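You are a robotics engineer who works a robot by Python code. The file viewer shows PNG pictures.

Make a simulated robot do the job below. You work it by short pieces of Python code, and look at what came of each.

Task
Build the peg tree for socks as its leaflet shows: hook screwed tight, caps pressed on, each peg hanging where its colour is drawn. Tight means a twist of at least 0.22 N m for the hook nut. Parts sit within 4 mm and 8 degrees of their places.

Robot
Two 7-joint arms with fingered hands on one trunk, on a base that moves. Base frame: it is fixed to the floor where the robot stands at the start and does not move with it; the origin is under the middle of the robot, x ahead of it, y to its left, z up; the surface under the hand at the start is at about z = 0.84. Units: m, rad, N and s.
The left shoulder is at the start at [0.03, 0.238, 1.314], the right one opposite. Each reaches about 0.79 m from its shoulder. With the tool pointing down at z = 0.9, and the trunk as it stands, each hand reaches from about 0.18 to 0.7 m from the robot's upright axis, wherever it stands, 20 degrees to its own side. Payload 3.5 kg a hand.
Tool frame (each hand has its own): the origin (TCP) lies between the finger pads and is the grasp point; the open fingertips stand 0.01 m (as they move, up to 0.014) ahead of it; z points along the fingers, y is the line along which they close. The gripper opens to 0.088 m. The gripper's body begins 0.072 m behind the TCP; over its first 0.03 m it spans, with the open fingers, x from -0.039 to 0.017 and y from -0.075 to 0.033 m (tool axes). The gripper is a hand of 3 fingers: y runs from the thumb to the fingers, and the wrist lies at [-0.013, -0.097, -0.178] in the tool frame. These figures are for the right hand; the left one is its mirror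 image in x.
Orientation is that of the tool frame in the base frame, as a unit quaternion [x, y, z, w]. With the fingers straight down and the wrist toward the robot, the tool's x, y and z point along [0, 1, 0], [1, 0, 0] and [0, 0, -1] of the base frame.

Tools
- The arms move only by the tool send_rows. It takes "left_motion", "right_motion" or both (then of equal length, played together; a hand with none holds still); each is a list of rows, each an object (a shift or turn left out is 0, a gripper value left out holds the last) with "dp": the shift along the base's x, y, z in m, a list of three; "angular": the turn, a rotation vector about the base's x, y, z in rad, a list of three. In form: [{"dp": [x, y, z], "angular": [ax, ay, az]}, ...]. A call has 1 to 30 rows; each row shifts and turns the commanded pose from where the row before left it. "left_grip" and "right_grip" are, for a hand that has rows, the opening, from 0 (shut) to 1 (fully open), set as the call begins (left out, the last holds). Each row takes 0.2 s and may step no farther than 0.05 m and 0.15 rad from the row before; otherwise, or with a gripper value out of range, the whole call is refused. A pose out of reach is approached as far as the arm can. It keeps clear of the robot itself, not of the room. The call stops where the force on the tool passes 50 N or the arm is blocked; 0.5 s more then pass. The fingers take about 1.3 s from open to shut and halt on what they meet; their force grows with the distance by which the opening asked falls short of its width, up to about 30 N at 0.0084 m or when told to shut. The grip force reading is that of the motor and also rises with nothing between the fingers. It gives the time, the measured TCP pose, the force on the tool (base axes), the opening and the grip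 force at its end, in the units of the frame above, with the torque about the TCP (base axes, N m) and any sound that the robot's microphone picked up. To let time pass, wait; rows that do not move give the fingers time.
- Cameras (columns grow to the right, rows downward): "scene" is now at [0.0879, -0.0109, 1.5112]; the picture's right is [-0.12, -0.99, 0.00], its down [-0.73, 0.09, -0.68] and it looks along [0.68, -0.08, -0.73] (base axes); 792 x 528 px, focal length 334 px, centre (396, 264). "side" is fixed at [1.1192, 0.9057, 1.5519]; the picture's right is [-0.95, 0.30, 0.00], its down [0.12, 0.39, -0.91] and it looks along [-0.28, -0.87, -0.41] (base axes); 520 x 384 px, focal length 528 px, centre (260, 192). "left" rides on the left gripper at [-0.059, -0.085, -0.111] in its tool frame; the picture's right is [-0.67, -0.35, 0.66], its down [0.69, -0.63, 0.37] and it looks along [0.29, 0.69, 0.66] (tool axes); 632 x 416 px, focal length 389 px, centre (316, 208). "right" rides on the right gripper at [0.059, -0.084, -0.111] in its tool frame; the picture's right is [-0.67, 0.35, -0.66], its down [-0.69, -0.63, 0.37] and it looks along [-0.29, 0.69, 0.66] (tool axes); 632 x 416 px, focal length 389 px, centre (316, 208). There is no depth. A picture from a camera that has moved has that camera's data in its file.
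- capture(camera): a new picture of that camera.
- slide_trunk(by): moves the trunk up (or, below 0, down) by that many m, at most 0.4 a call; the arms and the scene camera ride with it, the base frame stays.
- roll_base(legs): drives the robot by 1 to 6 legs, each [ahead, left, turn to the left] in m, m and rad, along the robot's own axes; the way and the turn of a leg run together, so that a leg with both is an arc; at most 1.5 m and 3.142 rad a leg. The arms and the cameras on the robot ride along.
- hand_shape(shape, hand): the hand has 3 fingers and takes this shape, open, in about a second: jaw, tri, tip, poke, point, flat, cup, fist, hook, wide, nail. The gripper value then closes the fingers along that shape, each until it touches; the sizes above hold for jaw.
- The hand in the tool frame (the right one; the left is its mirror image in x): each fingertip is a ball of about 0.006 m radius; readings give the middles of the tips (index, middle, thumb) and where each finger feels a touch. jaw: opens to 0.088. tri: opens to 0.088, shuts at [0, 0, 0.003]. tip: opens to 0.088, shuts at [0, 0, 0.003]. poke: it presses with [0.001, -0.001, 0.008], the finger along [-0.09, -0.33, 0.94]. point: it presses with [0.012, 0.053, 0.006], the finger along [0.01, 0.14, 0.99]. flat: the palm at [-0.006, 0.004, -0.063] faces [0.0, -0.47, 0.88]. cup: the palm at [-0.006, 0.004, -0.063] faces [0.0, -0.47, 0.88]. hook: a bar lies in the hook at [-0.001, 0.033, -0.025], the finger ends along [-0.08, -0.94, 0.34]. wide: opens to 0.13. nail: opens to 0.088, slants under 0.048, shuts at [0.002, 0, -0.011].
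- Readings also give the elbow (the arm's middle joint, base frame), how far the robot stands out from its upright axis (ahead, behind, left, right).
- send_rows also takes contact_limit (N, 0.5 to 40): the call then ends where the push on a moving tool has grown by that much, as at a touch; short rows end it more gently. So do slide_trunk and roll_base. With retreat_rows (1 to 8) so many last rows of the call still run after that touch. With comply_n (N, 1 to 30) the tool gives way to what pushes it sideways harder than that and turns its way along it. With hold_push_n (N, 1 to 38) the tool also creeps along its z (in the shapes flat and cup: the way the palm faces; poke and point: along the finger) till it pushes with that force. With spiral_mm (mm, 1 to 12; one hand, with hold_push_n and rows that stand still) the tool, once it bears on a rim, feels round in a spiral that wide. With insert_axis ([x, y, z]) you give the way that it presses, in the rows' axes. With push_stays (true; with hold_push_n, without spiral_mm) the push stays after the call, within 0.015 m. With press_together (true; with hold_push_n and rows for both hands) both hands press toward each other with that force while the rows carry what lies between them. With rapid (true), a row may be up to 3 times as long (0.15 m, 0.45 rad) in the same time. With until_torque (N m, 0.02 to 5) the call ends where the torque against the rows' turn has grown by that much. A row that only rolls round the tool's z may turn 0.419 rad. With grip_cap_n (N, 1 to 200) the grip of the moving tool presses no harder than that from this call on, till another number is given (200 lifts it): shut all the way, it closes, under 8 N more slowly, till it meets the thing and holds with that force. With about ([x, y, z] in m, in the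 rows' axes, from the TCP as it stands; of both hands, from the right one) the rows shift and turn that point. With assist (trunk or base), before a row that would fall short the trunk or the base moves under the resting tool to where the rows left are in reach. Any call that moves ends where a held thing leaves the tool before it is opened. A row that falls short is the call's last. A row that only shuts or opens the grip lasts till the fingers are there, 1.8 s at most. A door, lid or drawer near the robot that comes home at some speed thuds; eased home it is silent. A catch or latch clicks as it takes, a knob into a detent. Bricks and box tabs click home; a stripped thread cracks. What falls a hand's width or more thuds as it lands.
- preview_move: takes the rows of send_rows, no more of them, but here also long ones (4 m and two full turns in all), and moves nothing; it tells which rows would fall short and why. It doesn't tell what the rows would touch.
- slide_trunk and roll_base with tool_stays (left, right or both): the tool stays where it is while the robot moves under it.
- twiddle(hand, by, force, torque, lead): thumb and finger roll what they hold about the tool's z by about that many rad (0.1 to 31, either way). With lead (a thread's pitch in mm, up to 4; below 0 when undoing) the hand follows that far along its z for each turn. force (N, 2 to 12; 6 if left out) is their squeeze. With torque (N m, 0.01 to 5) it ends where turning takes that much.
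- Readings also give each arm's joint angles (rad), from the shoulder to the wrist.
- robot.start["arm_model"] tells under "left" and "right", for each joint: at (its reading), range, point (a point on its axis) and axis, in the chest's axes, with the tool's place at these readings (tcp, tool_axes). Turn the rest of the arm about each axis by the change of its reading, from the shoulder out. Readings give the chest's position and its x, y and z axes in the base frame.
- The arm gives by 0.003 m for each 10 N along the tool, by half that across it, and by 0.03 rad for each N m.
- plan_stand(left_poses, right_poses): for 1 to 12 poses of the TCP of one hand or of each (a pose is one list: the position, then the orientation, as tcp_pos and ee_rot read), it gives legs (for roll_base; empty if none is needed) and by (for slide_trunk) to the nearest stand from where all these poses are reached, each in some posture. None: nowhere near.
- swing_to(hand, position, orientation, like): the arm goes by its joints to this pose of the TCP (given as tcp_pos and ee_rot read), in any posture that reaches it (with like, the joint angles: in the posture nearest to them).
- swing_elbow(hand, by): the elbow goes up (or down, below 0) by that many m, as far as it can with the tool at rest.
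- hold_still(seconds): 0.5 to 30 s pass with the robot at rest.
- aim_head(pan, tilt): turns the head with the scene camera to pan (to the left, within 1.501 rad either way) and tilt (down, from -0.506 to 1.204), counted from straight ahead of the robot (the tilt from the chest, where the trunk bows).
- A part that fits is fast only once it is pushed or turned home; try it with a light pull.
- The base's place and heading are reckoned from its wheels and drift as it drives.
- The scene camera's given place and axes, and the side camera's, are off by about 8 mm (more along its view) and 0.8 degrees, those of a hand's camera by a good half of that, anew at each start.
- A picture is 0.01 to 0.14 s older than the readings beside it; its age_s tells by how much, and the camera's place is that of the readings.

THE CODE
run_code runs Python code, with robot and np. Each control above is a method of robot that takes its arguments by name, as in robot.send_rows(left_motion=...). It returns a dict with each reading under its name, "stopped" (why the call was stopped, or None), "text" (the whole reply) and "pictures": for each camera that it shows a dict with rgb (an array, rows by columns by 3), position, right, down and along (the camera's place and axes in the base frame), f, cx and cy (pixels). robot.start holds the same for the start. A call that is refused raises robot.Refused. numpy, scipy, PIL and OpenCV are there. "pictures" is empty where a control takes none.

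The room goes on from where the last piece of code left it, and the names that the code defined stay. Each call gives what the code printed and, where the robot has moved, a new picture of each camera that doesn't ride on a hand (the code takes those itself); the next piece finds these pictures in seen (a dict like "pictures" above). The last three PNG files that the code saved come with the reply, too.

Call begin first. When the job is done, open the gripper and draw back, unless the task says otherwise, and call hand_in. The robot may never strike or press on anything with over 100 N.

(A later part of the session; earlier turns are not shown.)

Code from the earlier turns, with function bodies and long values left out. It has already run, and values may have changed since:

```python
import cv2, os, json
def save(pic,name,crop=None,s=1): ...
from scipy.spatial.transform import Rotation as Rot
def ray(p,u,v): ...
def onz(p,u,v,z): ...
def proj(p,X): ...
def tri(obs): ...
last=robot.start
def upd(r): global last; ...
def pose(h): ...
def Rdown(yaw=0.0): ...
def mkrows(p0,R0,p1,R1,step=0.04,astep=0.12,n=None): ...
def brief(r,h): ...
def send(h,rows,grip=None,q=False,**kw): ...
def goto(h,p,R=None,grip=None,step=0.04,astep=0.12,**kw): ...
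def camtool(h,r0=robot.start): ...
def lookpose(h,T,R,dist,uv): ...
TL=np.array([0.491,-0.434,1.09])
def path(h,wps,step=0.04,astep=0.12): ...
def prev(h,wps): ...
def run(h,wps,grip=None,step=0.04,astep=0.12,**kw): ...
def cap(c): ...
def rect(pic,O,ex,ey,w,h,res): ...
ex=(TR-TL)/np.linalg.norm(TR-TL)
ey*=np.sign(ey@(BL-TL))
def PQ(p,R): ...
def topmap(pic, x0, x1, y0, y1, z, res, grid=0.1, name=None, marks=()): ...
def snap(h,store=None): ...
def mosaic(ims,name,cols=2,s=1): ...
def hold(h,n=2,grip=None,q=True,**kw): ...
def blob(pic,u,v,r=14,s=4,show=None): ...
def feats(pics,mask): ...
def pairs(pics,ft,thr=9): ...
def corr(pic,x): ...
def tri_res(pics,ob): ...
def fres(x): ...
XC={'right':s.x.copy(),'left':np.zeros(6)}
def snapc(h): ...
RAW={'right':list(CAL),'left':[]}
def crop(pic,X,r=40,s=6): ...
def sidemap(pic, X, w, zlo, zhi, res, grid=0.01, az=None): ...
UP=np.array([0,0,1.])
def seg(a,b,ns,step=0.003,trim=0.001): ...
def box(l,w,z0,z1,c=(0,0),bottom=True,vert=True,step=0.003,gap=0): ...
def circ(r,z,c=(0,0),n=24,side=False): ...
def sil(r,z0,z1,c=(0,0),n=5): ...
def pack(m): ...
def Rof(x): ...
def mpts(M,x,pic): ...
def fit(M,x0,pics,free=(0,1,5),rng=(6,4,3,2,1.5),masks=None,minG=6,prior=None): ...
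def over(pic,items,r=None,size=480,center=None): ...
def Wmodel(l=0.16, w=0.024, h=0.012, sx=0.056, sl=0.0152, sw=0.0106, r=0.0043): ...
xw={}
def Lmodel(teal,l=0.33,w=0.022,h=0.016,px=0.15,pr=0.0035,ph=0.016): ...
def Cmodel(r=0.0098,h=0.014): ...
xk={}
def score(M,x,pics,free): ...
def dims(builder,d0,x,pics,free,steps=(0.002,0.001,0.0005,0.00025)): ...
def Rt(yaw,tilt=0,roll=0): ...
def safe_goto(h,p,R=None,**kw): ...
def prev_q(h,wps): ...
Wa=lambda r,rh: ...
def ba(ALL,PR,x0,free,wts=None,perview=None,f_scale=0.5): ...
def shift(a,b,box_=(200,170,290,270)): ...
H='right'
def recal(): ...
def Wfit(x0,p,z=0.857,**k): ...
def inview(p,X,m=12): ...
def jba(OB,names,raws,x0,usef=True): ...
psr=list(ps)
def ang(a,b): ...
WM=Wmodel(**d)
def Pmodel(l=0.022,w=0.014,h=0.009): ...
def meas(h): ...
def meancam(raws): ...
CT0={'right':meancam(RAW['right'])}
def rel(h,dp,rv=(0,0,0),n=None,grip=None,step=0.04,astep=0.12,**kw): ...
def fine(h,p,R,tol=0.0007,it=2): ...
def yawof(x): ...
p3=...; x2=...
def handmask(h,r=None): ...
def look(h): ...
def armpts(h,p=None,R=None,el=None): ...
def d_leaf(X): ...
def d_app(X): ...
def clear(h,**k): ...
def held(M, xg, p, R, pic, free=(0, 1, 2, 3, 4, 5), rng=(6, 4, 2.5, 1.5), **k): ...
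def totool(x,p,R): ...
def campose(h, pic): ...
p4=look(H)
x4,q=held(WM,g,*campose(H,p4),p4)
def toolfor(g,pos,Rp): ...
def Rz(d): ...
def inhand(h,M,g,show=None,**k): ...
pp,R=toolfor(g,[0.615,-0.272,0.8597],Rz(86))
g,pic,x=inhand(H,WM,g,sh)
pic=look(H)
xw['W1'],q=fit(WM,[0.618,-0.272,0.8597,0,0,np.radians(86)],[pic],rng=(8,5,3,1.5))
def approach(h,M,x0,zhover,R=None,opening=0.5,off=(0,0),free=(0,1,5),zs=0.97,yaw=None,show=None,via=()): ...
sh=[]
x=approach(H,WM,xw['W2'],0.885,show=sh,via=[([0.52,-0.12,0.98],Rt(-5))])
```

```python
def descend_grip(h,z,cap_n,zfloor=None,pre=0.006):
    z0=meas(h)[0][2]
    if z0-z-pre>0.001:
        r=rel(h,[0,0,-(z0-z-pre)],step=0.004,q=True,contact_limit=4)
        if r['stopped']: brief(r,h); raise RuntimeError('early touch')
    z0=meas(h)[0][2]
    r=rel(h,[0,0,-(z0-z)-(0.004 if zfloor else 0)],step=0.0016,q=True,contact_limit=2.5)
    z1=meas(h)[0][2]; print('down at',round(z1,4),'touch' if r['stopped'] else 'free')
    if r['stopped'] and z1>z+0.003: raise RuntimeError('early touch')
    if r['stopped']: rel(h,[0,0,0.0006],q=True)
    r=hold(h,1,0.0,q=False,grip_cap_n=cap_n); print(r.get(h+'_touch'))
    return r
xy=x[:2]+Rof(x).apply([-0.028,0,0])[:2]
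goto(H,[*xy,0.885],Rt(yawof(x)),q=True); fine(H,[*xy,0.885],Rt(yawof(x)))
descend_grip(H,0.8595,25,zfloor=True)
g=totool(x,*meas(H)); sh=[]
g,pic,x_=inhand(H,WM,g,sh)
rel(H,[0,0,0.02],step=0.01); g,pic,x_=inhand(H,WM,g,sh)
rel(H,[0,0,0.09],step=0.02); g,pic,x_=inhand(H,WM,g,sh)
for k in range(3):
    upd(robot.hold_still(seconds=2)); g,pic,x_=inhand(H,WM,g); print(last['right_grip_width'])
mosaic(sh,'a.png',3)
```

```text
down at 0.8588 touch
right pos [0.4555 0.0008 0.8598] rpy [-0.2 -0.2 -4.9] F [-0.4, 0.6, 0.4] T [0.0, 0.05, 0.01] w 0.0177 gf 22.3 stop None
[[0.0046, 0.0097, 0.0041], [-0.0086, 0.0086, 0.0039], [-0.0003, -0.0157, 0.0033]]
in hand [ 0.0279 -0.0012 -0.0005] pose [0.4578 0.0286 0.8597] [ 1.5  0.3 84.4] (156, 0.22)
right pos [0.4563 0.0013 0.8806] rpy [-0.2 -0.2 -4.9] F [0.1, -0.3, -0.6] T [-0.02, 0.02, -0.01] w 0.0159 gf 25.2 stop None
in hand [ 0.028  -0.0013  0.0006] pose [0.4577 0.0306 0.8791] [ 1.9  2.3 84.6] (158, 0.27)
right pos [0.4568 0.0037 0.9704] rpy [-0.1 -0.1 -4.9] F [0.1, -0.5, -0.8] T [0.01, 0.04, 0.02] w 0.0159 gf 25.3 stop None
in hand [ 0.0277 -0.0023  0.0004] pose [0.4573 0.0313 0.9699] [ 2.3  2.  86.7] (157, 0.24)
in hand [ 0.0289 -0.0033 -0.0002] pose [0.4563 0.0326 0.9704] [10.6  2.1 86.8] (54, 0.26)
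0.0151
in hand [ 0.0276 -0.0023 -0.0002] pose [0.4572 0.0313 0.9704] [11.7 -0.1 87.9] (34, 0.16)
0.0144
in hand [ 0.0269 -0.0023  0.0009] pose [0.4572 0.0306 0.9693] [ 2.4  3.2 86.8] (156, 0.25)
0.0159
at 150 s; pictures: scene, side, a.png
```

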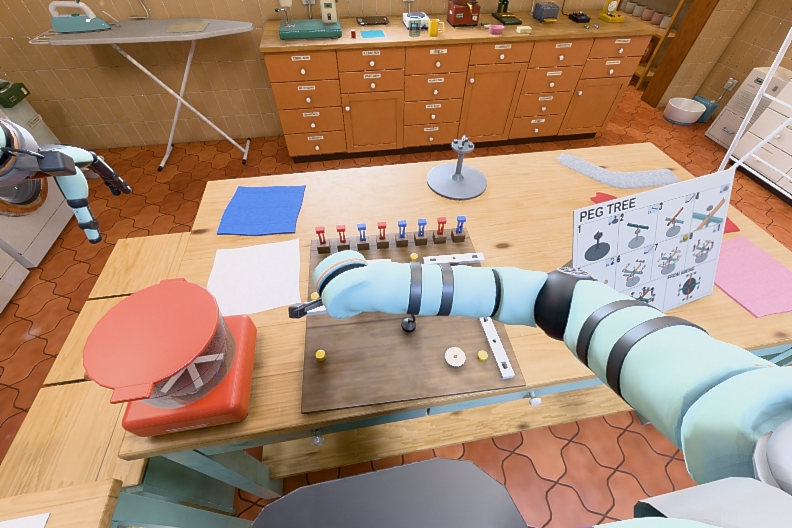

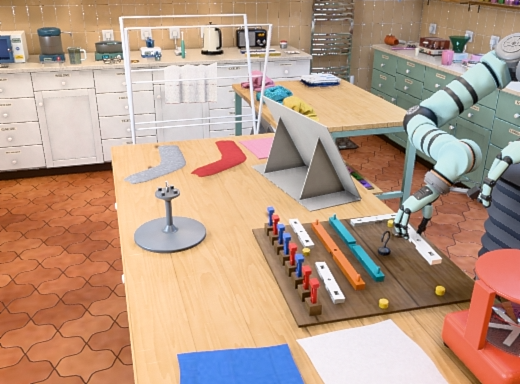

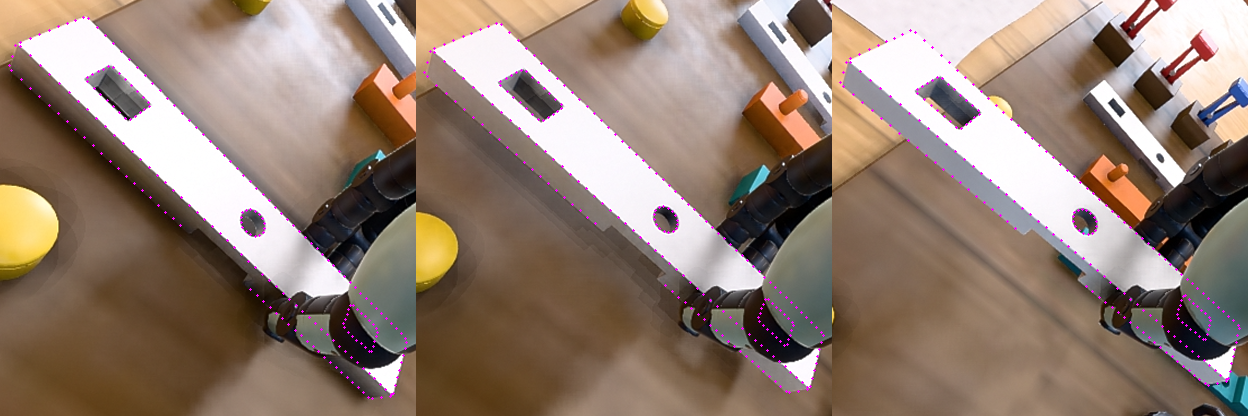

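```python
mosaic(RAW['right'][-4:],'a.png',2)
```

```text
at 150 s; pictures: a.png
```

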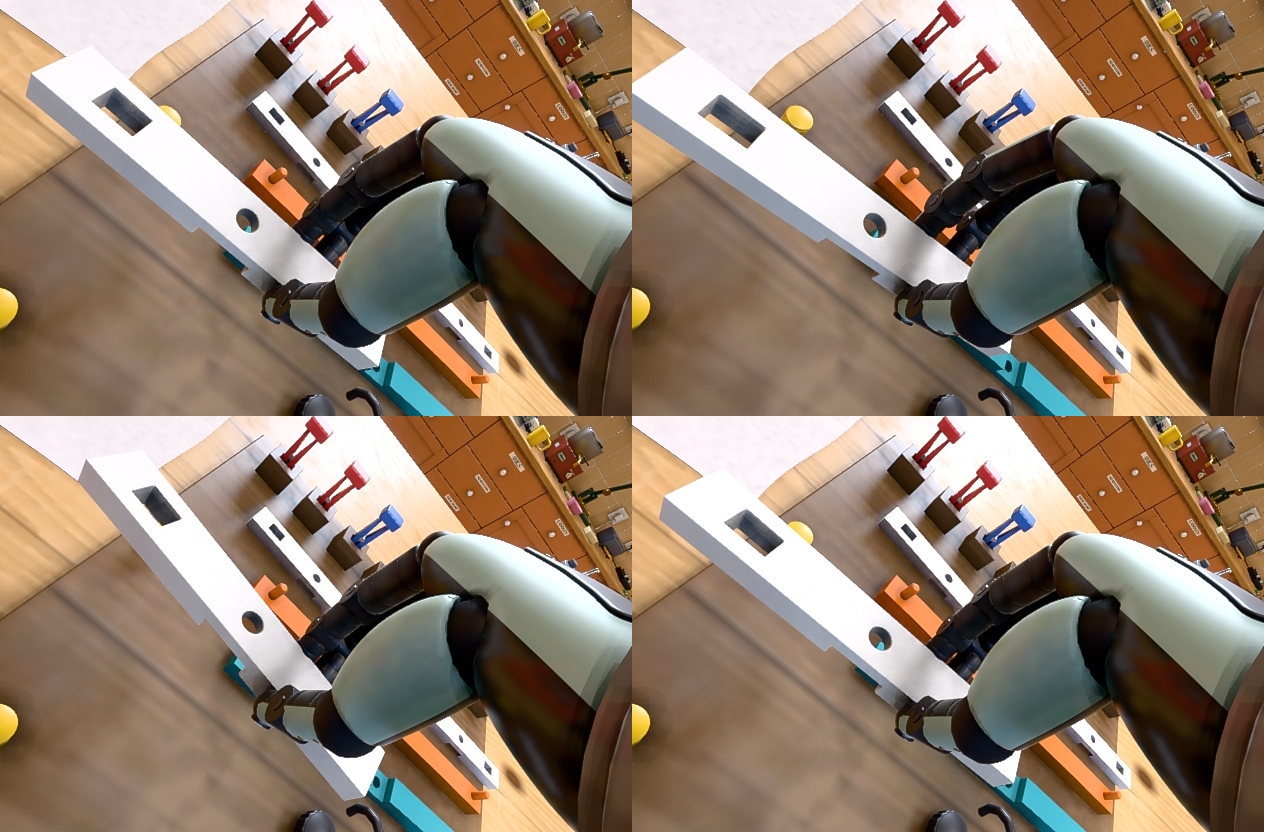

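```python
rel(H,[0,0,-0.09],step=0.02)
def robustfit(M,x0,pic,free=(0,1,2,3,4,5),trials=None,pivot=None):
    best=None
    for dy,dpit in (trials or [(0,0),(6,0),(-6,0),(0,6),(0,-6),(12,0),(-12,0)]):
        x=np.array(x0,float);c=x[:3] if pivot is None else pivot
        R0=Rof(x);x[5]+=np.radians(dy);x[4]+=np.radians(dpit);x[:3]=c+(Rof(x)*R0.inv()).apply(x[:3]-c)
        x,q=fit(M,x,[pic],free=free,rng=(9,6,4,2.5,1.5))
        sc=q[0]/(0.3+q[1])
        if best is None or sc>best[0]: best=(sc,x,q)
        if dy==0 and dpit==0 and q[0]>140 and q[1]<0.3: break
    return best[1],best[2]
def watch(h,M,g,n=5,dt=0.4):
    out=[]
    for k in range(n):
        hold(h,max(1,int(dt/0.2))); pic=snapc(h);pic['mask']=handmask(h);cp=campose(h,pic)
        x0=np.r_[cp[0]+cp[1].apply(g[0]),(cp[1]*g[1]).as_euler('xyz')]
        x,q=robustfit(M,x0,pic,pivot=cp[0]);print('  ',(totool(x,*cp)[0]*1000).round(1),np.degrees(x[3:]).round(1),q,last[h+'_grip_width'],last[h+'_gripper_force'])
    return totool(x,*cp)
for capn in (12,7):
    print('cap',capn); hold(H,4,0.0,grip_cap_n=capn); g=watch(H,WM,g,6)
```

```text
right pos [0.4556 0.0019 0.879 ] rpy [-0.2  0.1 -4.8] F [-0.1, 0.0, -0.4] T [0.0, 0.01, -0.02] w 0.0158 gf 25.4 stop None
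cap 12
   [28.6 -3.   0.2] [ 1.9  1.2 86.5] (156, 0.25) 0.0169 11.5
   [28.6 -3.1  0.2] [ 2.   1.2 86.6] (155, 0.25) 0.0169 12.9
   [28.6 -3.1  0.2] [ 2.   1.1 86.6] (155, 0.25) 0.017 12.7
   [28.6 -3.   0.3] [ 2.   1.3 86.4] (156, 0.25) 0.0173 12.0
   [28.6 -2.9  0.3] [ 2.   1.3 86.4] (156, 0.26) 0.0173 12.1
   [28.6 -2.9  0.3] [ 2.   1.3 86.4] (156, 0.26) 0.0173 11.9
cap 7
   [28.8 -2.3  1.8] [ 1.   3.9 85.5] (158, 0.24) 0.017 7.0
   [28.8 -2.2  1.7] [ 1.3  3.4 85.4] (158, 0.26) 0.0169 7.2
   [28.8 -2.2  1.7] [ 1.3  3.4 85.4] (158, 0.27) 0.0169 7.6
   [28.8 -2.2  1.7] [ 1.2  3.4 85.4] (158, 0.27) 0.0169 7.3
   [28.8 -2.2  1.7] [ 1.2  3.4 85.4] (158, 0.26) 0.0169 6.8
   [28.8 -2.2  1.7] [ 1.2  3.4 85.4] (158, 0.26) 0.0169 6.9
at 160 s; pictures: scene, side
```

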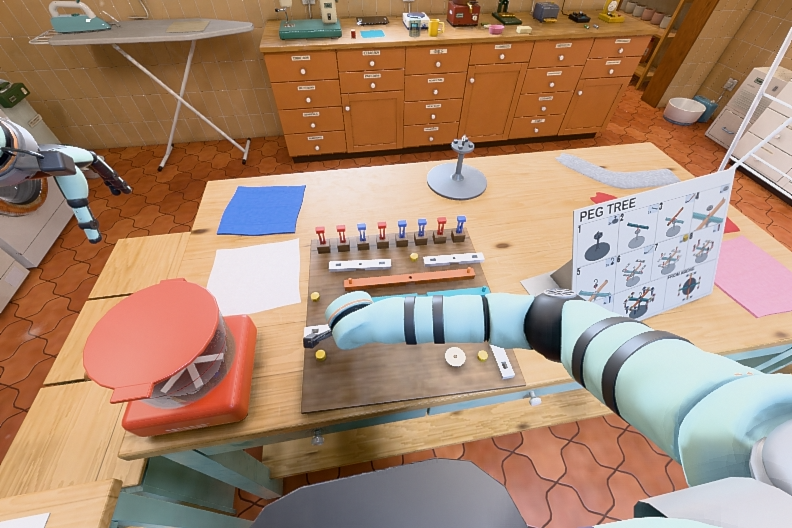

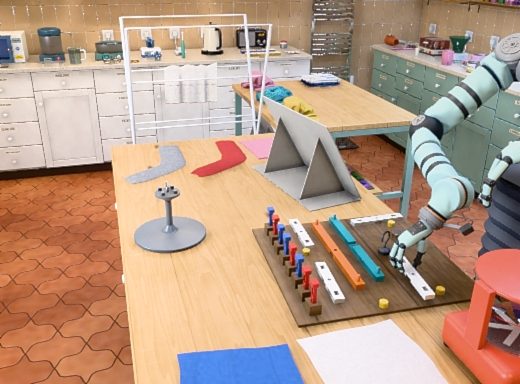

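```python
hold(H,2,0.0,grip_cap_n=12)
rel(H,[0,0,-0.01],q=True)
r=rel(H,[0,0,-0.014],n=9,contact_limit=2.5)
hold(H,3,0.42)
pic=look(H); x,q=fit(WM,np.r_[0.458,0.03,0.8597,0,0,np.radians(85.5)],[pic],rng=(9,6,3,1.5));print(x,q)
rel(H,[0,0,0.006],q=True)
xy=x[:2]+Rof(x).apply([-0.028,0,0])[:2]; fine(H,[*xy,0.866],Rt(yawof(x)))
descend_grip(H,0.8595,12,zfloor=True)
g=totool(x,*meas(H))
rel(H,[0,0,0.02],step=0.01); g=watch(H,WM,g,2)
rel(H,[0,0,0.09],step=0.02); g=watch(H,WM,g,2)
pp,R=toolfor(g,xw['W1'][:3]+[0,0,0.011],Rof(xw['W1']))
run(H,[(pp+[-0.05,0.07,0.10],R),(pp+[0,0,0.08],R),(pp+[0,0,0.012],R)],step=0.025);print(clear(H))
g=watch(H,WM,g,2)
pp,R=toolfor(g,xw['W1'][:3]+[0,0,0.011],Rof(xw['W1']));fine(H,pp+[0,0,0.01],R)
sh=[];g,pic,x_=inhand(H,WM,g,sh); mosaic([pic,sh[0]],'a.png',2)
```

```text
right pos [0.4576 0.0032 0.8595] rpy [-0.2 -0.1 -4.9] F [-0.6, -0.7, 0.7] T [-0.01, 0.03, -0.02] w 0.0177 gf 12.0 stop stopped in row 9 (right hand): the force on the tool changed by as much as was asked; the commanded pose now lies on the row's line, as far along as the tool got
[0.4555 0.0308 0.8597 0.     0.     1.5126] (159, 0.46)
down at 0.8587 touch
right pos [0.4527 0.0023 0.8581] rpy [ 0.2  0.  -3.5] F [0.5, 0.1, -0.6] T [-0.01, 0.02, 0.02] w 0.0202 gf 12.1 stop None
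[[0.0053, 0.0122, 0.0025], [-0.0089, 0.0115, 0.0032], [0.0, -0.0118, 0.0024]]
right pos [0.4522 0.0022 0.8803] rpy [ 0.2  0.  -3.5] F [-0.2, -0.1, -0.3] T [-0.03, 0.04, 0.02] w 0.02 gf 12.2 stop None
   [28.2  0.7  0.5] [ 1.3  1.6 84.9] (157, 0.25) 0.02 12.0
   [28.2  0.7  0.5] [ 1.3  1.6 84.9] (157, 0.25) 0.02 12.0
right pos [0.4536 0.002  0.9702] rpy [ 0.3  0.  -3.5] F [0.1, -0.4, -0.2] T [-0.01, 0.03, 0.02] w 0.02 gf 12.5 stop None
   [28.3  0.6  0.8] [ 1.2  2.2 84.8] (157, 0.24) 0.02 11.7
   [28.3  0.6  0.8] [ 1.3  2.2 84.9] (157, 0.24) 0.02 12.1
right pos [ 0.6181 -0.2989  0.8823] rpy [ 2.3 -1.6 -2.7] F [-0.1, -0.6, 0.5] T [0.0, 0.01, 0.0] w 0.02 gf 12.1 stop None
leaf 0.065 app 0.421 elbow [0.2561, -0.3802, 1.1731]
   [29.1  1.3  1.5] [-0.4  1.6 83.9] (159, 0.07) 0.0202 12.5
   [28.7  1.2  1.8] [-0.5  1.7 84.1] (155, 0.14) 0.02 11.8
in hand [0.0284 0.0011 0.002 ] pose [ 0.6211 -0.2725  0.8801] [ 0.   0.2 85.6] (157, 0.22)
at 182 s; pictures: scene, side, a.png
```

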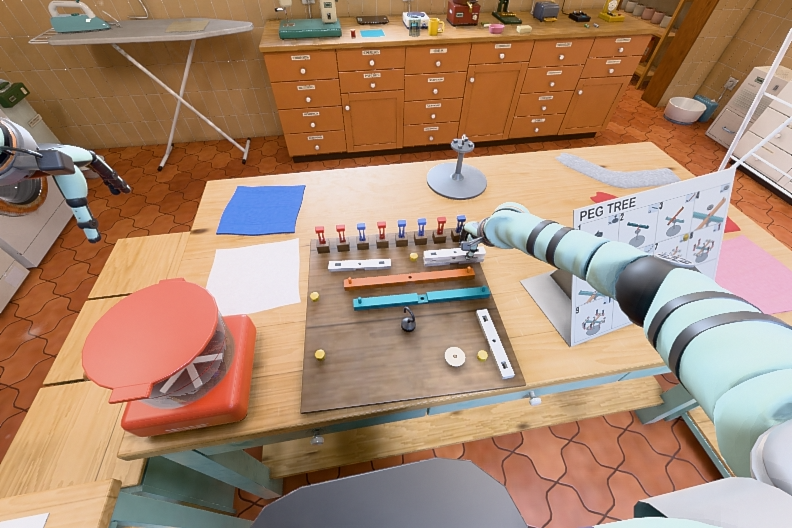

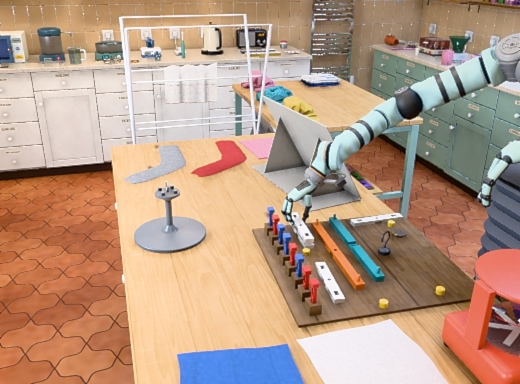

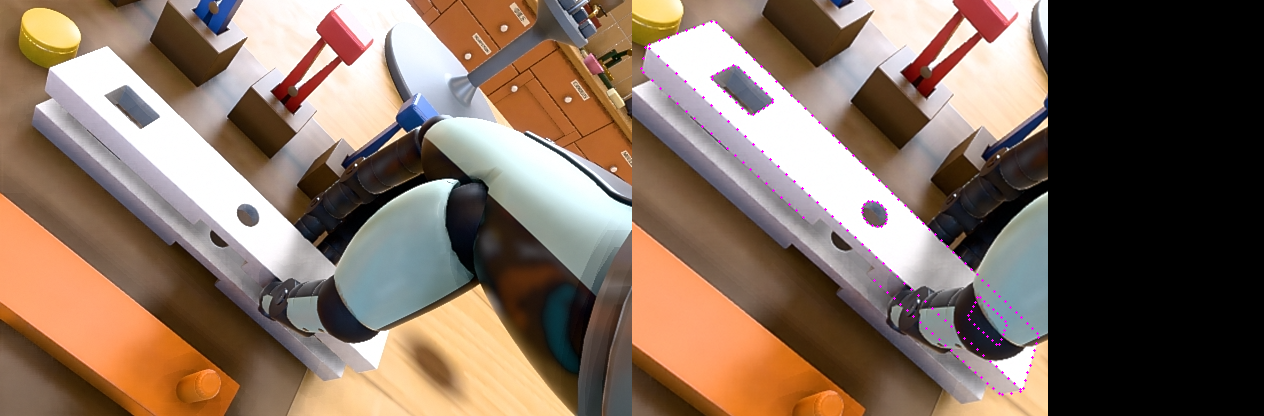

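```python
r=rel(H,[-0.001,0,-0.014],n=8,contact_limit=2.5)
hold(H,3,0.40,q=False)
rel(H,[0,0,0.02],step=0.01,q=True); rel(H,[0,0,0.08],q=True)
pic=look(H); xw['W2'],q=fit(WM,np.r_[0.620,-0.272,0.8707,0,0,np.radians(85.6)],[pic],rng=(5,3,1.5));print(xw['W2'],q)
mosaic([pic,over(pic,[(WM,xw['W2']),(WM,xw['W1'])],size=416)],'a.png',2)
```

```text
right pos [ 0.6181 -0.3011  0.8703] rpy [ 4.1 -1.2 -1.5] F [-0.7, -0.1, 0.2] T [-0.04, -0.02, 0.01] w 0.0196 gf 12.1 stop stopped in row 7 (right hand): the force on the tool changed by as much as was asked; the commanded pose now lies on the row's line, as far along as the tool got
right pos [ 0.6178 -0.3013  0.8701] rpy [ 4.1 -1.2 -1.5] F [0.5, 0.1, 0.4] T [-0.04, -0.02, 0.02] w 0.0341 gf 0.1 stop None
[ 0.6196 -0.2729  0.8707  0.      0.      1.5189] (229, 0.18)
at 187 s; pictures: scene, side, a.png
```

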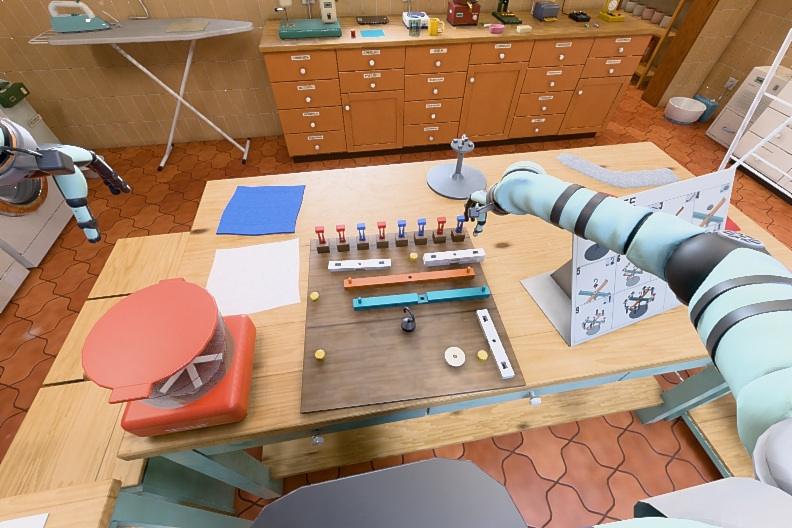

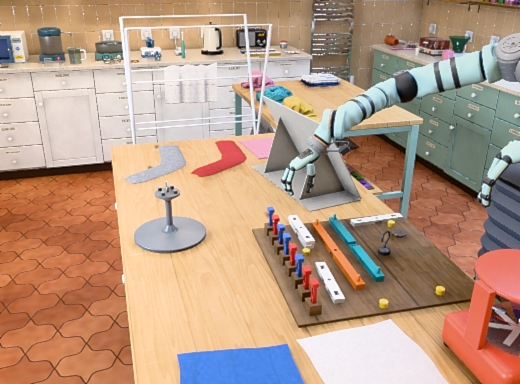

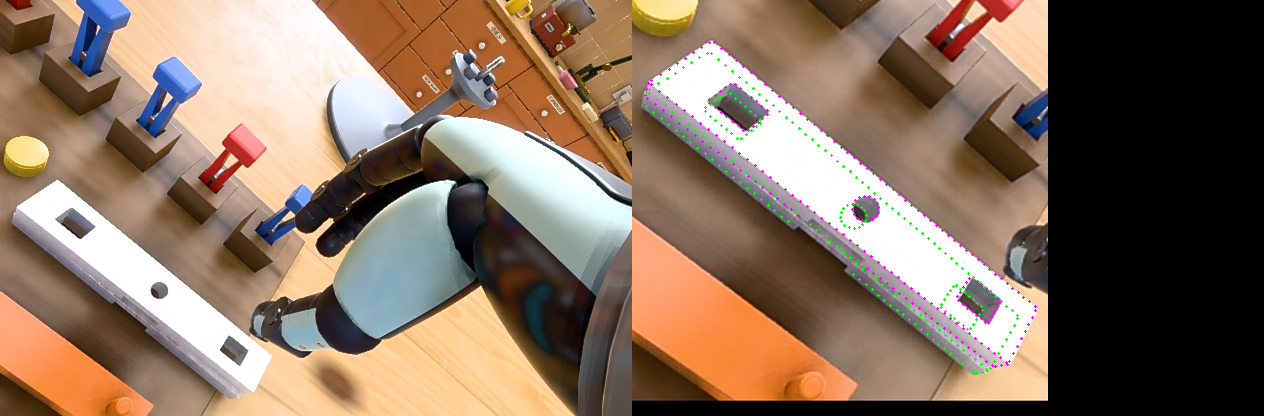

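```python
def approach(h,M,x0,zhover,opening=0.5,off=(0,0),toff=(0,0),free=(0,1,5),zs=0.97,yaw=None,show=None,via=(),maxshift=0.004):
    x=np.array(x0,float)
    def tgt(x):
        y=yawof(x) if yaw is None else (yaw(x) if callable(yaw) else yaw);R=Rt(y)
        return x[:2]+Rof(x).apply([off[0],off[1],0])[:2]-R.apply([toff[0],toff[1],0])[:2],R
    xy,R=tgt(x)
    wps=list(via)+[([*xy,max(zs,zhover)],R),([*xy,zhover],R)]
    t=prev_q(h,wps)
    if 'fall short' in t: print(t); raise RuntimeError('reach')
    r=run(h,wps[:-1],grip=opening,q=True,step=0.035)
    if r['stopped']: brief(r,h); raise RuntimeError('stop')
    r=goto(h,*wps[-1],q=True,step=0.02)
    if r['stopped']: brief(r,h); raise RuntimeError('stop')
    pic=look(h); x2,q=fit(M,x,[pic],free=free,rng=(8,5,3,1.5))
    print('seen',x2[:3],np.degrees(x2[5]).round(1),q,'shift mm',((x2-x)[:2]*1000).round(1),clear(h))
    if show is not None: show.append(over(pic,[(M,x2)],size=416))
    if np.linalg.norm((x2-x)[:2])>maxshift or q[1]>0.5 or q[0]<0.2*len(M[0]):
        mosaic([pic,over(pic,[(M,x2)],size=416)],'err.png',2); raise RuntimeError('check')
    xm=x*0.35+x2*0.65
    xy,R=tgt(xm); fine(h,[*xy,zhover],R)
    return xm
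KM=Cmodel(r=0.0095,h=0.0118)
sh=[]
x=approach(H,KM,xk['K1'],0.885,opening=0.42,toff=(-0.002,0),free=(0,1),yaw=20,show=sh,via=[([0.52,-0.12,0.98],Rt(10))])
descend_grip(H,0.8592,10,zfloor=True)
g=totool(x,*meas(H))
g,pic,x_=inhand(H,KM,g,sh,free=(0,1))
rel(H,[0,0,0.02],step=0.01); rel(H,[0,0,0.07],step=0.025); g,pic,x_=inhand(H,KM,g,sh,free=(0,1,3,4))
mosaic(sh,'a.png',3)
```

```text
seen [0.4128 0.0772 0.8607] 0.0 (37, 0.26) shift mm [-0.3 -0.1] leaf 0.229 app 0.088 elbow [0.2629, -0.2425, 1.1188]
down at 0.8586 touch
right pos [0.4113 0.0802 0.8588] rpy [-0.1 -0.1 19.8] F [-0.5, 0.4, 0.6] T [-0.03, 0.01, 0.01] w 0.011 gf 7.0 stop None
[[0.003, 0.0076, 0.0025], [-0.0059, 0.0065, 0.0043], [0.0003, -0.0106, 0.0022]]
in hand [-0.001  -0.0011 -0.002 ] pose [0.4111 0.0784 0.8607] [-0. -0. -0.] (8, 0.06)
right pos [0.4115 0.0806 0.8795] rpy [-0.1 -0.1 19.8] F [0.2, -0.4, 0.5] T [-0.02, 0.01, -0.01] w 0.0105 gf 6.6 stop None
right pos [0.4103 0.0806 0.9489] rpy [-0.1 -0.1 19.8] F [0.9, 0.0, -1.2] T [0.0, -0.02, 0.02] w 0.0113 gf 7.5 stop None
in hand [-0.0021 -0.0011 -0.002 ] pose [0.4103 0.0781 0.9511] [4.  4.3 0. ] (11, 0.14)
at 203 s; pictures: scene, side, a.png
```

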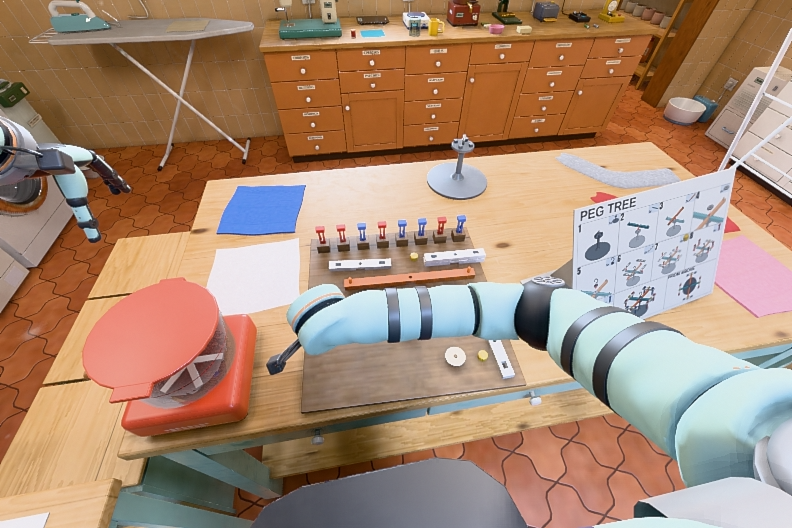

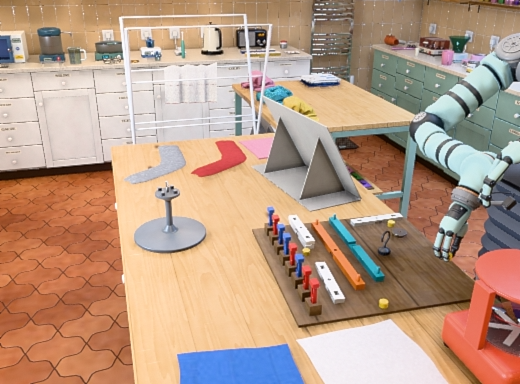

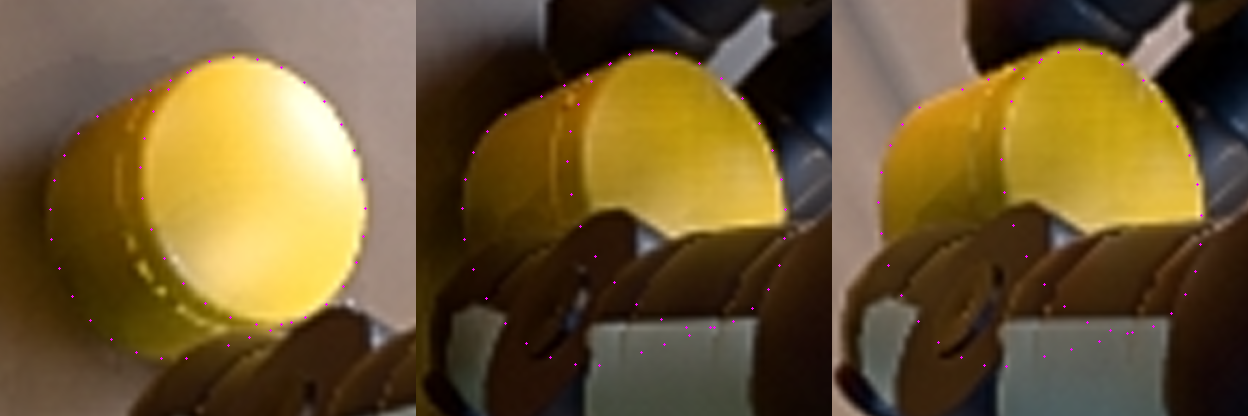

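```python
def setdown(h,xy,R,zexp,opening,via=(),zs=0.95,lift=0.09):
    wps=list(via)+[([*xy,zs],R),([*xy,zexp+0.012],R)]
    t=prev_q(h,wps)
    if 'fall short' in t: print(t); raise RuntimeError('reach')
    run(h,wps[:-1],q=True,step=0.03); print(clear(h))
    goto(h,*wps[-1],q=True,step=0.02); print(clear(h))
    r=rel(h,[0,0,-0.022],n=11,contact_limit=2.5,q=True); print('set at',last[h+'_tcp_pos'],bool(r['stopped']))
    if not r['stopped']: raise RuntimeError('no touch')
    hold(h,3,opening)
    rel(h,[0,0,0.02],step=0.01,q=True); rel(h,[0,0,lift-0.02],q=True)
setdown(H,[0.325,-0.357],Rt(0),0.855,0.42,via=[([0.38,-0.15,0.97],Rt(10))])
pic=look(H); mosaic([pic],'a.png',1)
x,q=fit(KM,[0.325,-0.359,0.857,0,0,0],[pic],free=(0,1),rng=(10,6,3,1.5));print(x,q);xk['K1']=x
```

```text
leaf 0.081 app 0.497 elbow [0.0668, -0.5378, 1.2982]
leaf 0.068 app 0.502 elbow [0.0697, -0.528, 1.226]
set at [0.3242, -0.3588, 0.851] True
[ 0.3215 -0.3596  0.857   0.      0.      0.    ] (45, 0.19)
at 215 s; pictures: scene, side, a.png
```

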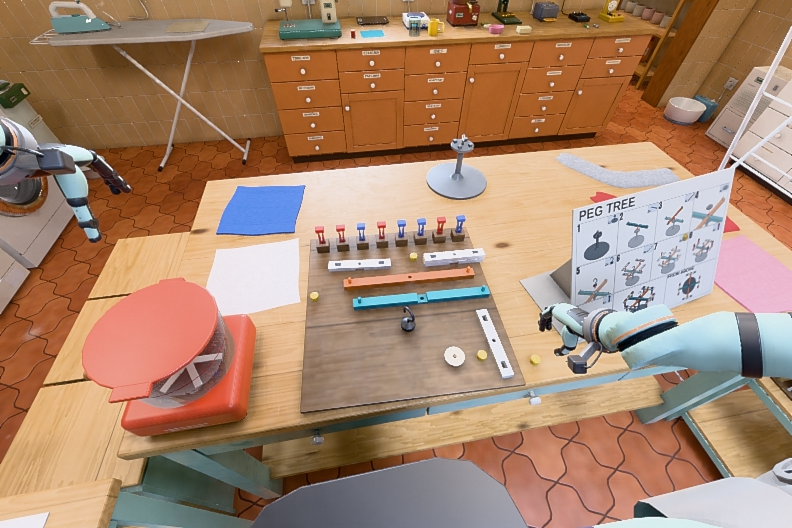

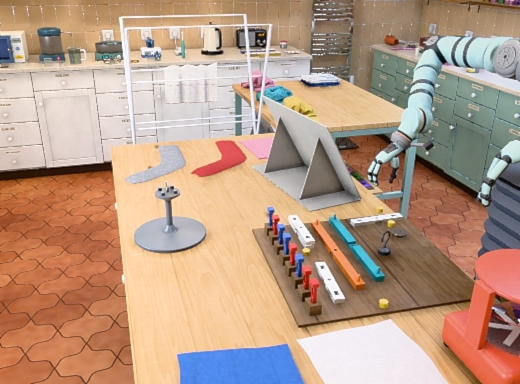

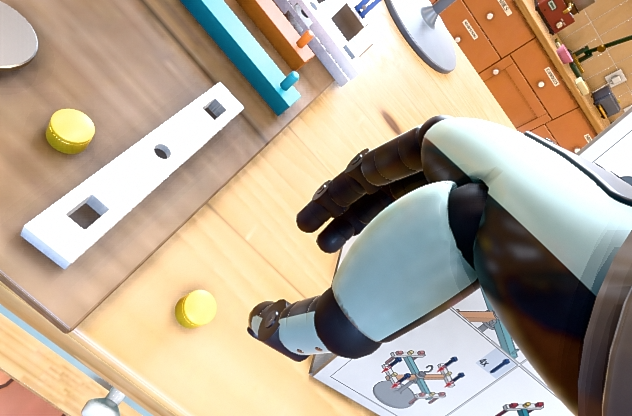

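```python
xk['K1'],q=fit(KM,[0.323,-0.359,0.853,0,0,0],[pic],free=(0,1),rng=(6,3,1.5));print(xk['K1'],q)
goto(H,[0.40,-0.2,1.04],Rt(15),q=True)
r=upd(robot.slide_trunk(by=-0.06)); print(r['chest position'],r['chest axes'],r['left_tcp_pos'],r['right_tcp_pos'],clear('left'),r['trunk travel left (down, up)'])
sh=[]
x=approach(H,KM,xk['K2'],0.885,opening=0.42,toff=(-0.002,0),free=(0,1),yaw=25,show=sh)
descend_grip(H,0.8592,10,zfloor=True)
rel(H,[0,0,0.02],step=0.01,q=True); rel(H,[0,0,0.08],step=0.025)
if last['right_grip_width']>0.007:
    setdown(H,[0.385,-0.36],Rt(0),0.851,0.42,via=[([0.44,-0.15,0.97],Rt(10))])
    pic=look(H); mosaic([pic,sh[0]],'a.png',2)
    x,q=fit(KM,[0.384,-0.361,0.853,0,0,0],[pic],free=(0,1),rng=(10,6,3,1.5));print(x,q);xk['K2']=x
```

```text
[ 0.3232 -0.3604  0.853   0.      0.      0.    ] (52, 0.23)
[-0.0126, 0.0002, 1.2424] [[0.9986, 0.0001, -0.0522], [-0.0001, 1.0, -0.0001], [0.0522, 0.0002, 0.9986]] [0.4969, 0.3002, 1.1439] [0.4021, -0.2013, 0.9803] leaf 0.669 app 0.104 elbow [0.1941, 0.5003, 1.2413] [-0.32, 0.135]
seen [0.5619 0.0837 0.8607] 0.0 (35, 0.2) shift mm [-0.7  0.3] leaf 0.237 app 0.074 elbow [0.3084, -0.1944, 1.1128]
down at 0.8587 touch
right pos [0.5613 0.0852 0.8583] rpy [ 0.6  0.1 24.8] F [0.4, 0.0, -0.5] T [-0.03, 0.01, 0.01] w 0.0137 gf 10.2 stop None
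[[0.0015, 0.0043, 0.0027], [-0.0077, 0.0066, 0.0021], [-0.0006, -0.0108, 0.0006]]
right pos [0.5601 0.0859 0.9599] rpy [ 0.5  0.2 24.8] F [0.5, 0.2, -0.5] T [-0.02, 0.01, 0.05] w 0.0118 gf 7.3 stop None
leaf 0.057 app 0.485 elbow [0.0856, -0.537, 1.2432]
leaf 0.042 app 0.486 elbow [0.0823, -0.5306, 1.1764]
set at [0.3823, -0.36, 0.8495] True
[ 0.3827 -0.3676  0.853   0.      0.      0.    ] (39, 0.29)
at 245 s; pictures: scene, side, a.png
```

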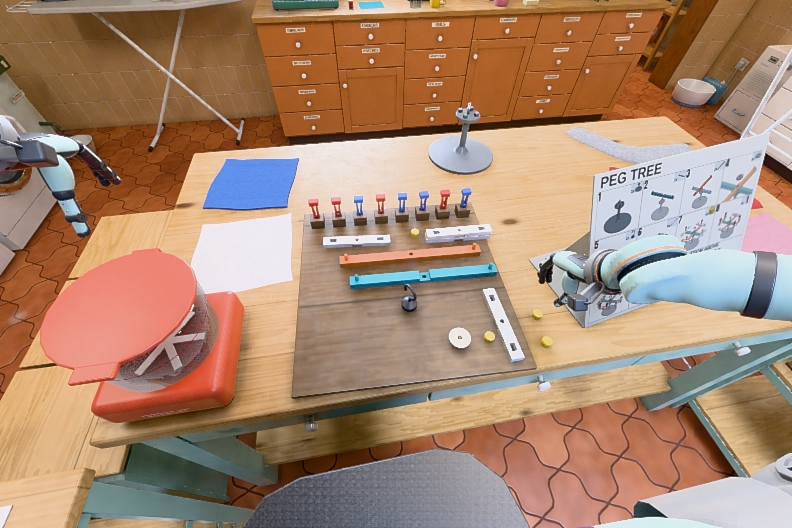

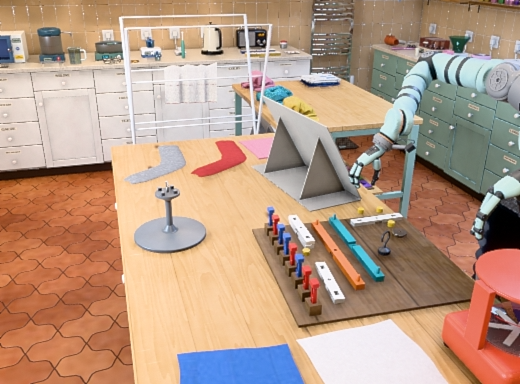

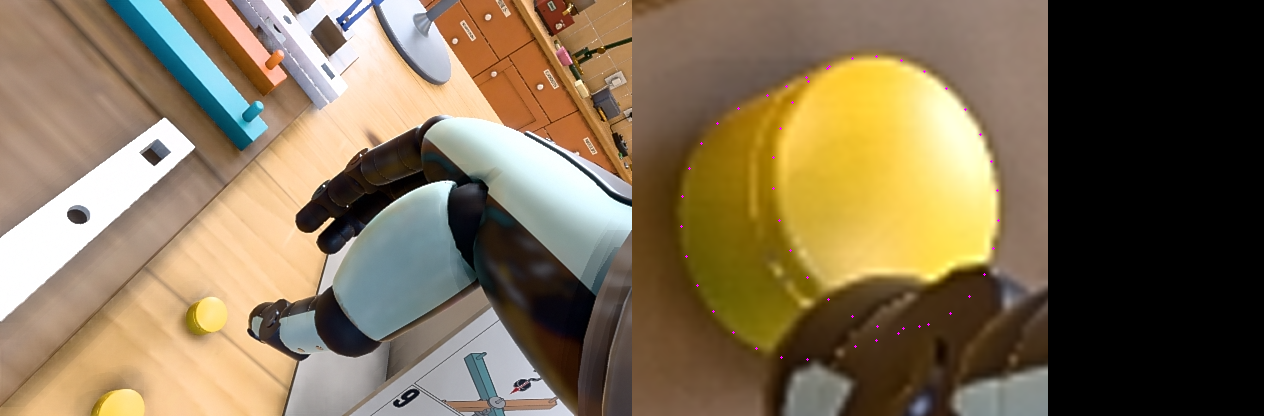

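```python
def Nmodel(r=0.0152,h=0.009,rb=0.0168,r2=0.004,h2=0.006): return pack(circ(r,0,n=40)+circ(rb,-h,n=40,side=True))
hv=[psr[i] for i in(0,4,5,6,17,18,21,24)]
d,xn,sc=dims(Nmodel,dict(r=0.0155,h=0.010,rb=0.0168),[0.449,-0.1165,0.859,0,0,0],hv,(0,1,2),steps=(0.001,0.0004));print(d,xn)
NM=Nmodel(**d)
def ringM(R_=0.0135,zc=0.037,rw=0.0025,a0=-25,a1=215):
    out=[]
    for a in np.radians(np.linspace(a0,a1,22)):
        for sg in(1,-1): out.append((np.array([R_*np.cos(a),0,zc+R_*np.sin(a)]),np.array([-np.sin(a),0,np.cos(a)]),UP,UP,sg*rw))
    return pack(out)
best=[]
for yw in(-15,-8,0,8,15):
    for zc in(0.032,0.036,0.040):
        sc,x=score(ringM(zc=zc),np.r_[xn[:5],np.radians(yw)],hv,(5,));best.append((sc,zc,x))
sc,zc,x=max(best,key=lambda t:t[0])
d2,xr,sc=dims(ringM,dict(R_=0.0135,zc=zc,rw=0.0025),x,hv,(5,),steps=(0.001,0.0004));print(d2,xr,np.degrees(xr[5]))
RM=ringM(**d2)
mosaic([over(p,[(NM,xn),(RM,xr)],size=400) for p in hv],'a.png',4)
```

```text
{'r': 0.0159, 'h': 0.0174, 'rb': 0.0168} [ 0.4487 -0.1159  0.8613  0.      0.      0.    ]
{'R_': 0.0155, 'zc': 0.0364, 'rw': 0.0025} [ 0.4487 -0.1159  0.8613  0.      0.      0.4503] 25.802855479264203
at 245 s; pictures: a.png
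```

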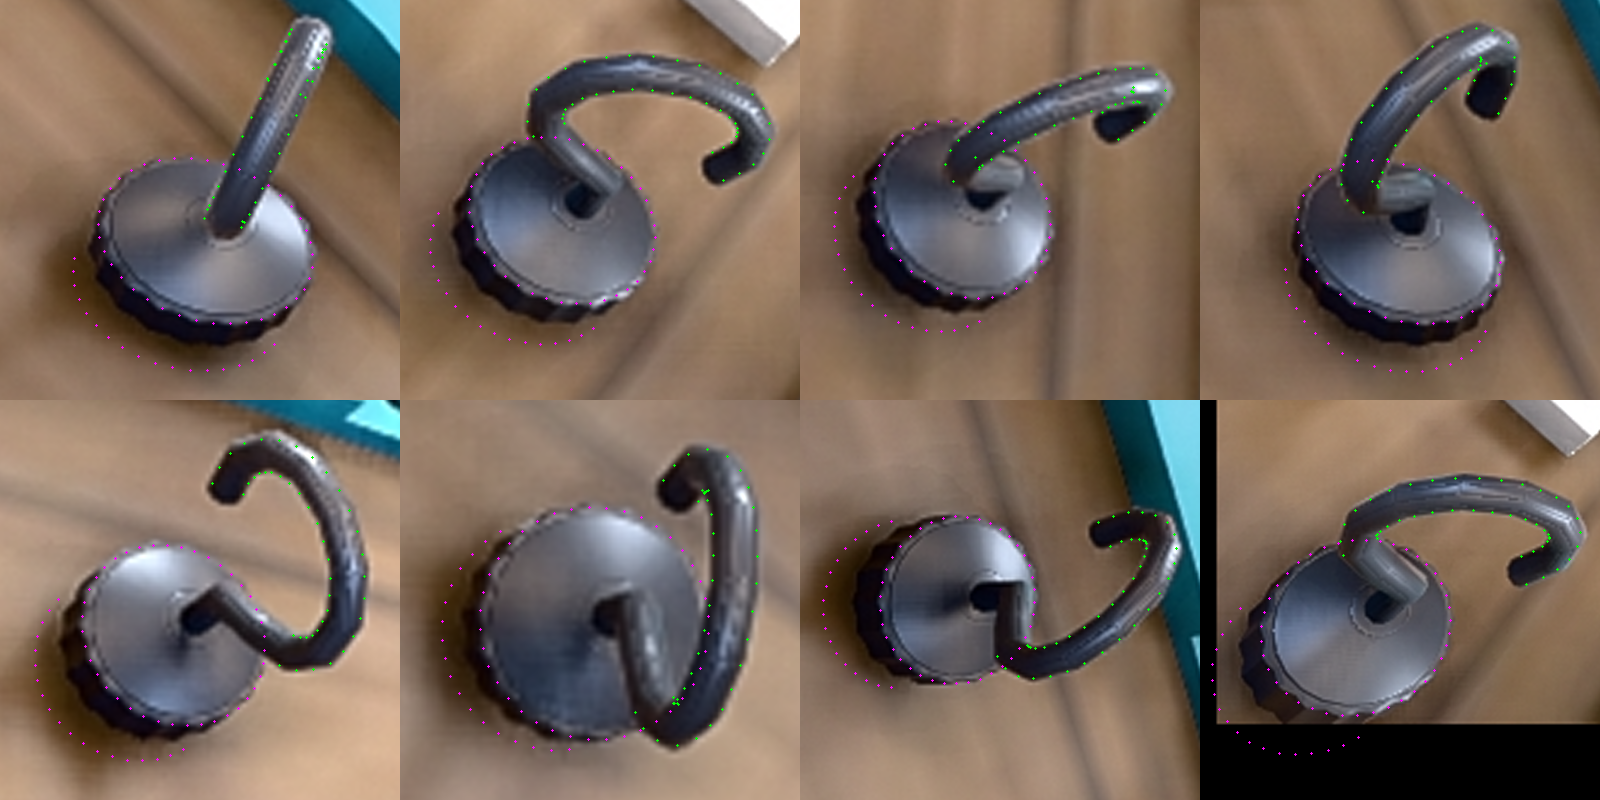

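```python
NM=Nmodel(r=0.0159,h=0.011,rb=0.0166)
def mcat(*Ms): return tuple(np.concatenate([m[k] for m in Ms]) for k in range(5))
HKM=mcat(NM,RM); xh=xr.copy()
sh=[]
x=approach(H,HKM,xh,0.94,opening=0.62,toff=(-0.002,0),free=(0,1),yaw=115.8,show=sh,via=[([0.42,-0.25,0.98],Rt(30))],zs=0.98)
r=rel(H,[0,0,-0.06],step=0.004,contact_limit=3)
pic=look(H); x2,q=fit(HKM,x,[pic],free=(0,1),rng=(5,3,1.5));print(x2,q,meas(H)[0])
mosaic([sh[0],pic],'a.png',2,1.3)
```

```text
seen [ 0.4486 -0.1166  0.8613] 25.8 (91, 0.3) shift mm [-0.  -0.7] leaf 0.132 app 0.265 elbow [0.2814, -0.3871, 1.1442]
right pos [ 0.4488 -0.1166  0.88  ] rpy [ -0.1   0.  115.8] F [0.2, -0.6, -0.3] T [0.01, -0.01, 0.03] w 0.0529 gf 0.1 stop None
[ 0.4498 -0.116   0.8613  0.      0.      0.4503] (49, 0.34) [ 0.4486 -0.1165  0.8801]
at 255 s; pictures: scene, side, a.png
```

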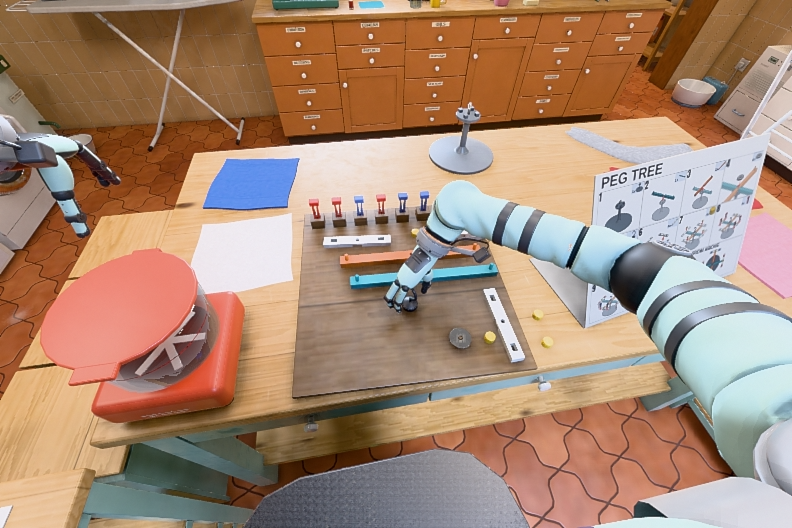

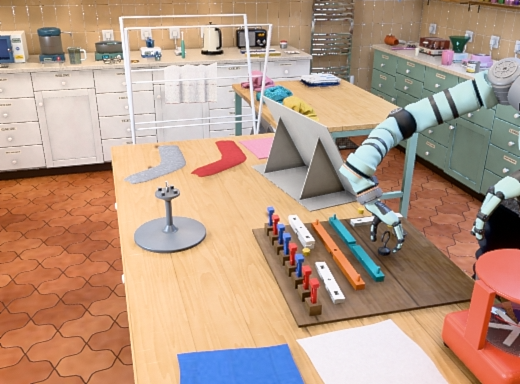

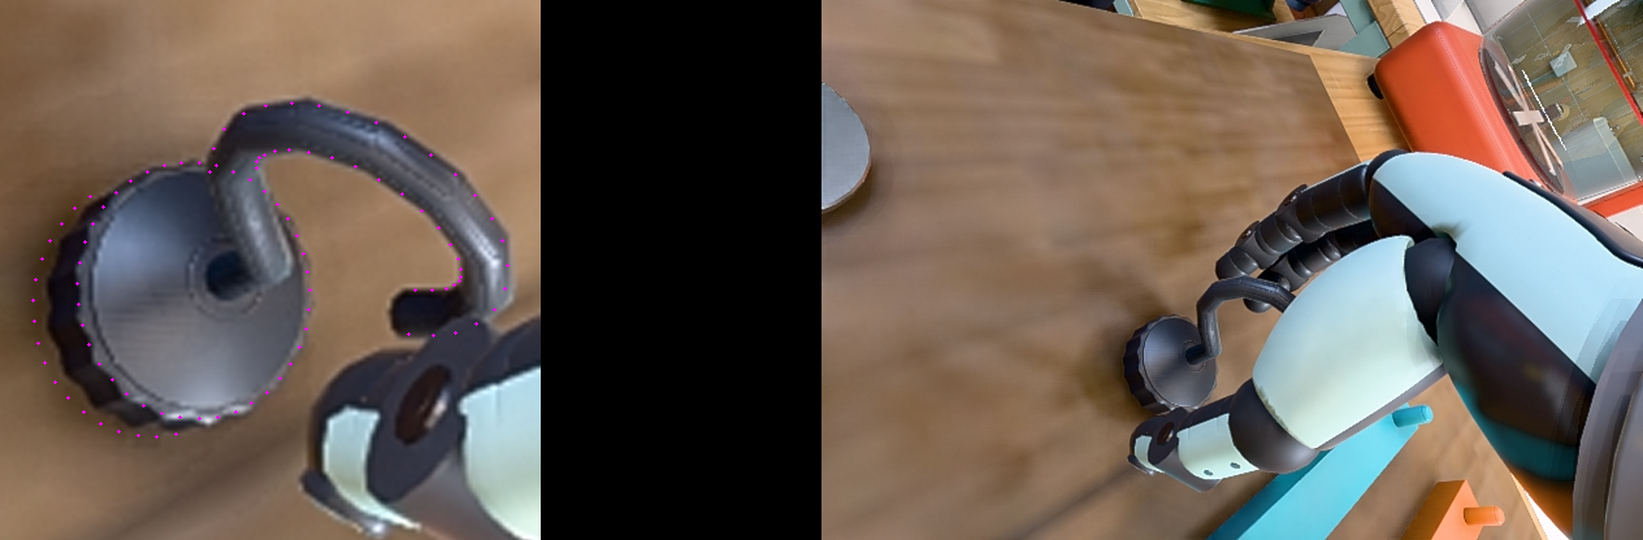

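```python
descend_grip(H,0.8595,12,zfloor=True)
sh=[];g=totool(x,*meas(H))
pic=look(H);pic['mask']=None; x2,q=fit(HKM,x,[pic],free=(0,1,5),rng=(6,3,1.5));print(x2,q); sh+= [pic,over(pic,[(HKM,x2)],size=416)]
g=totool(x2,*campose(H,pic));print(g[0])
rel(H,[0,0,0.012],step=0.006)
pic=look(H);pic['mask']=None; x2,q=held(HKM,g,*campose(H,pic),pic,free=(0,1,3,4,5));print(x2,q); sh+= [pic,over(pic,[(HKM,x2)],size=416)]
mosaic(sh,'a.png',2)
```

```text
down at 0.8586 touch
right pos [ 0.4475 -0.1176  0.8591] rpy [ -0.1   0.  115.8] F [0.5, -0.4, 0.8] T [0.02, 0.0, -0.03] w 0.0255 gf 12.0 stop None
[[0.0038, 0.0129, 0.0031], [-0.0081, 0.0142, 0.003], [-0.0011, -0.015, 0.0019]]
[ 0.4502 -0.1158  0.8613  0.      0.      0.4387] (42, 0.31)
[-0.0037  0.0002 -0.0018]
right pos [ 0.4475 -0.1177  0.8715] rpy [ -0.2   0.1 115.8] F [-0.6, -0.2, -0.5] T [0.01, 0.0, -0.01] w 0.0257 gf 12.3 stop None
[ 0.4524 -0.1158  0.8732  0.0411 -0.0127  0.2553] (47, 0.41)
at 261 s; pictures: scene, side, a.png
```

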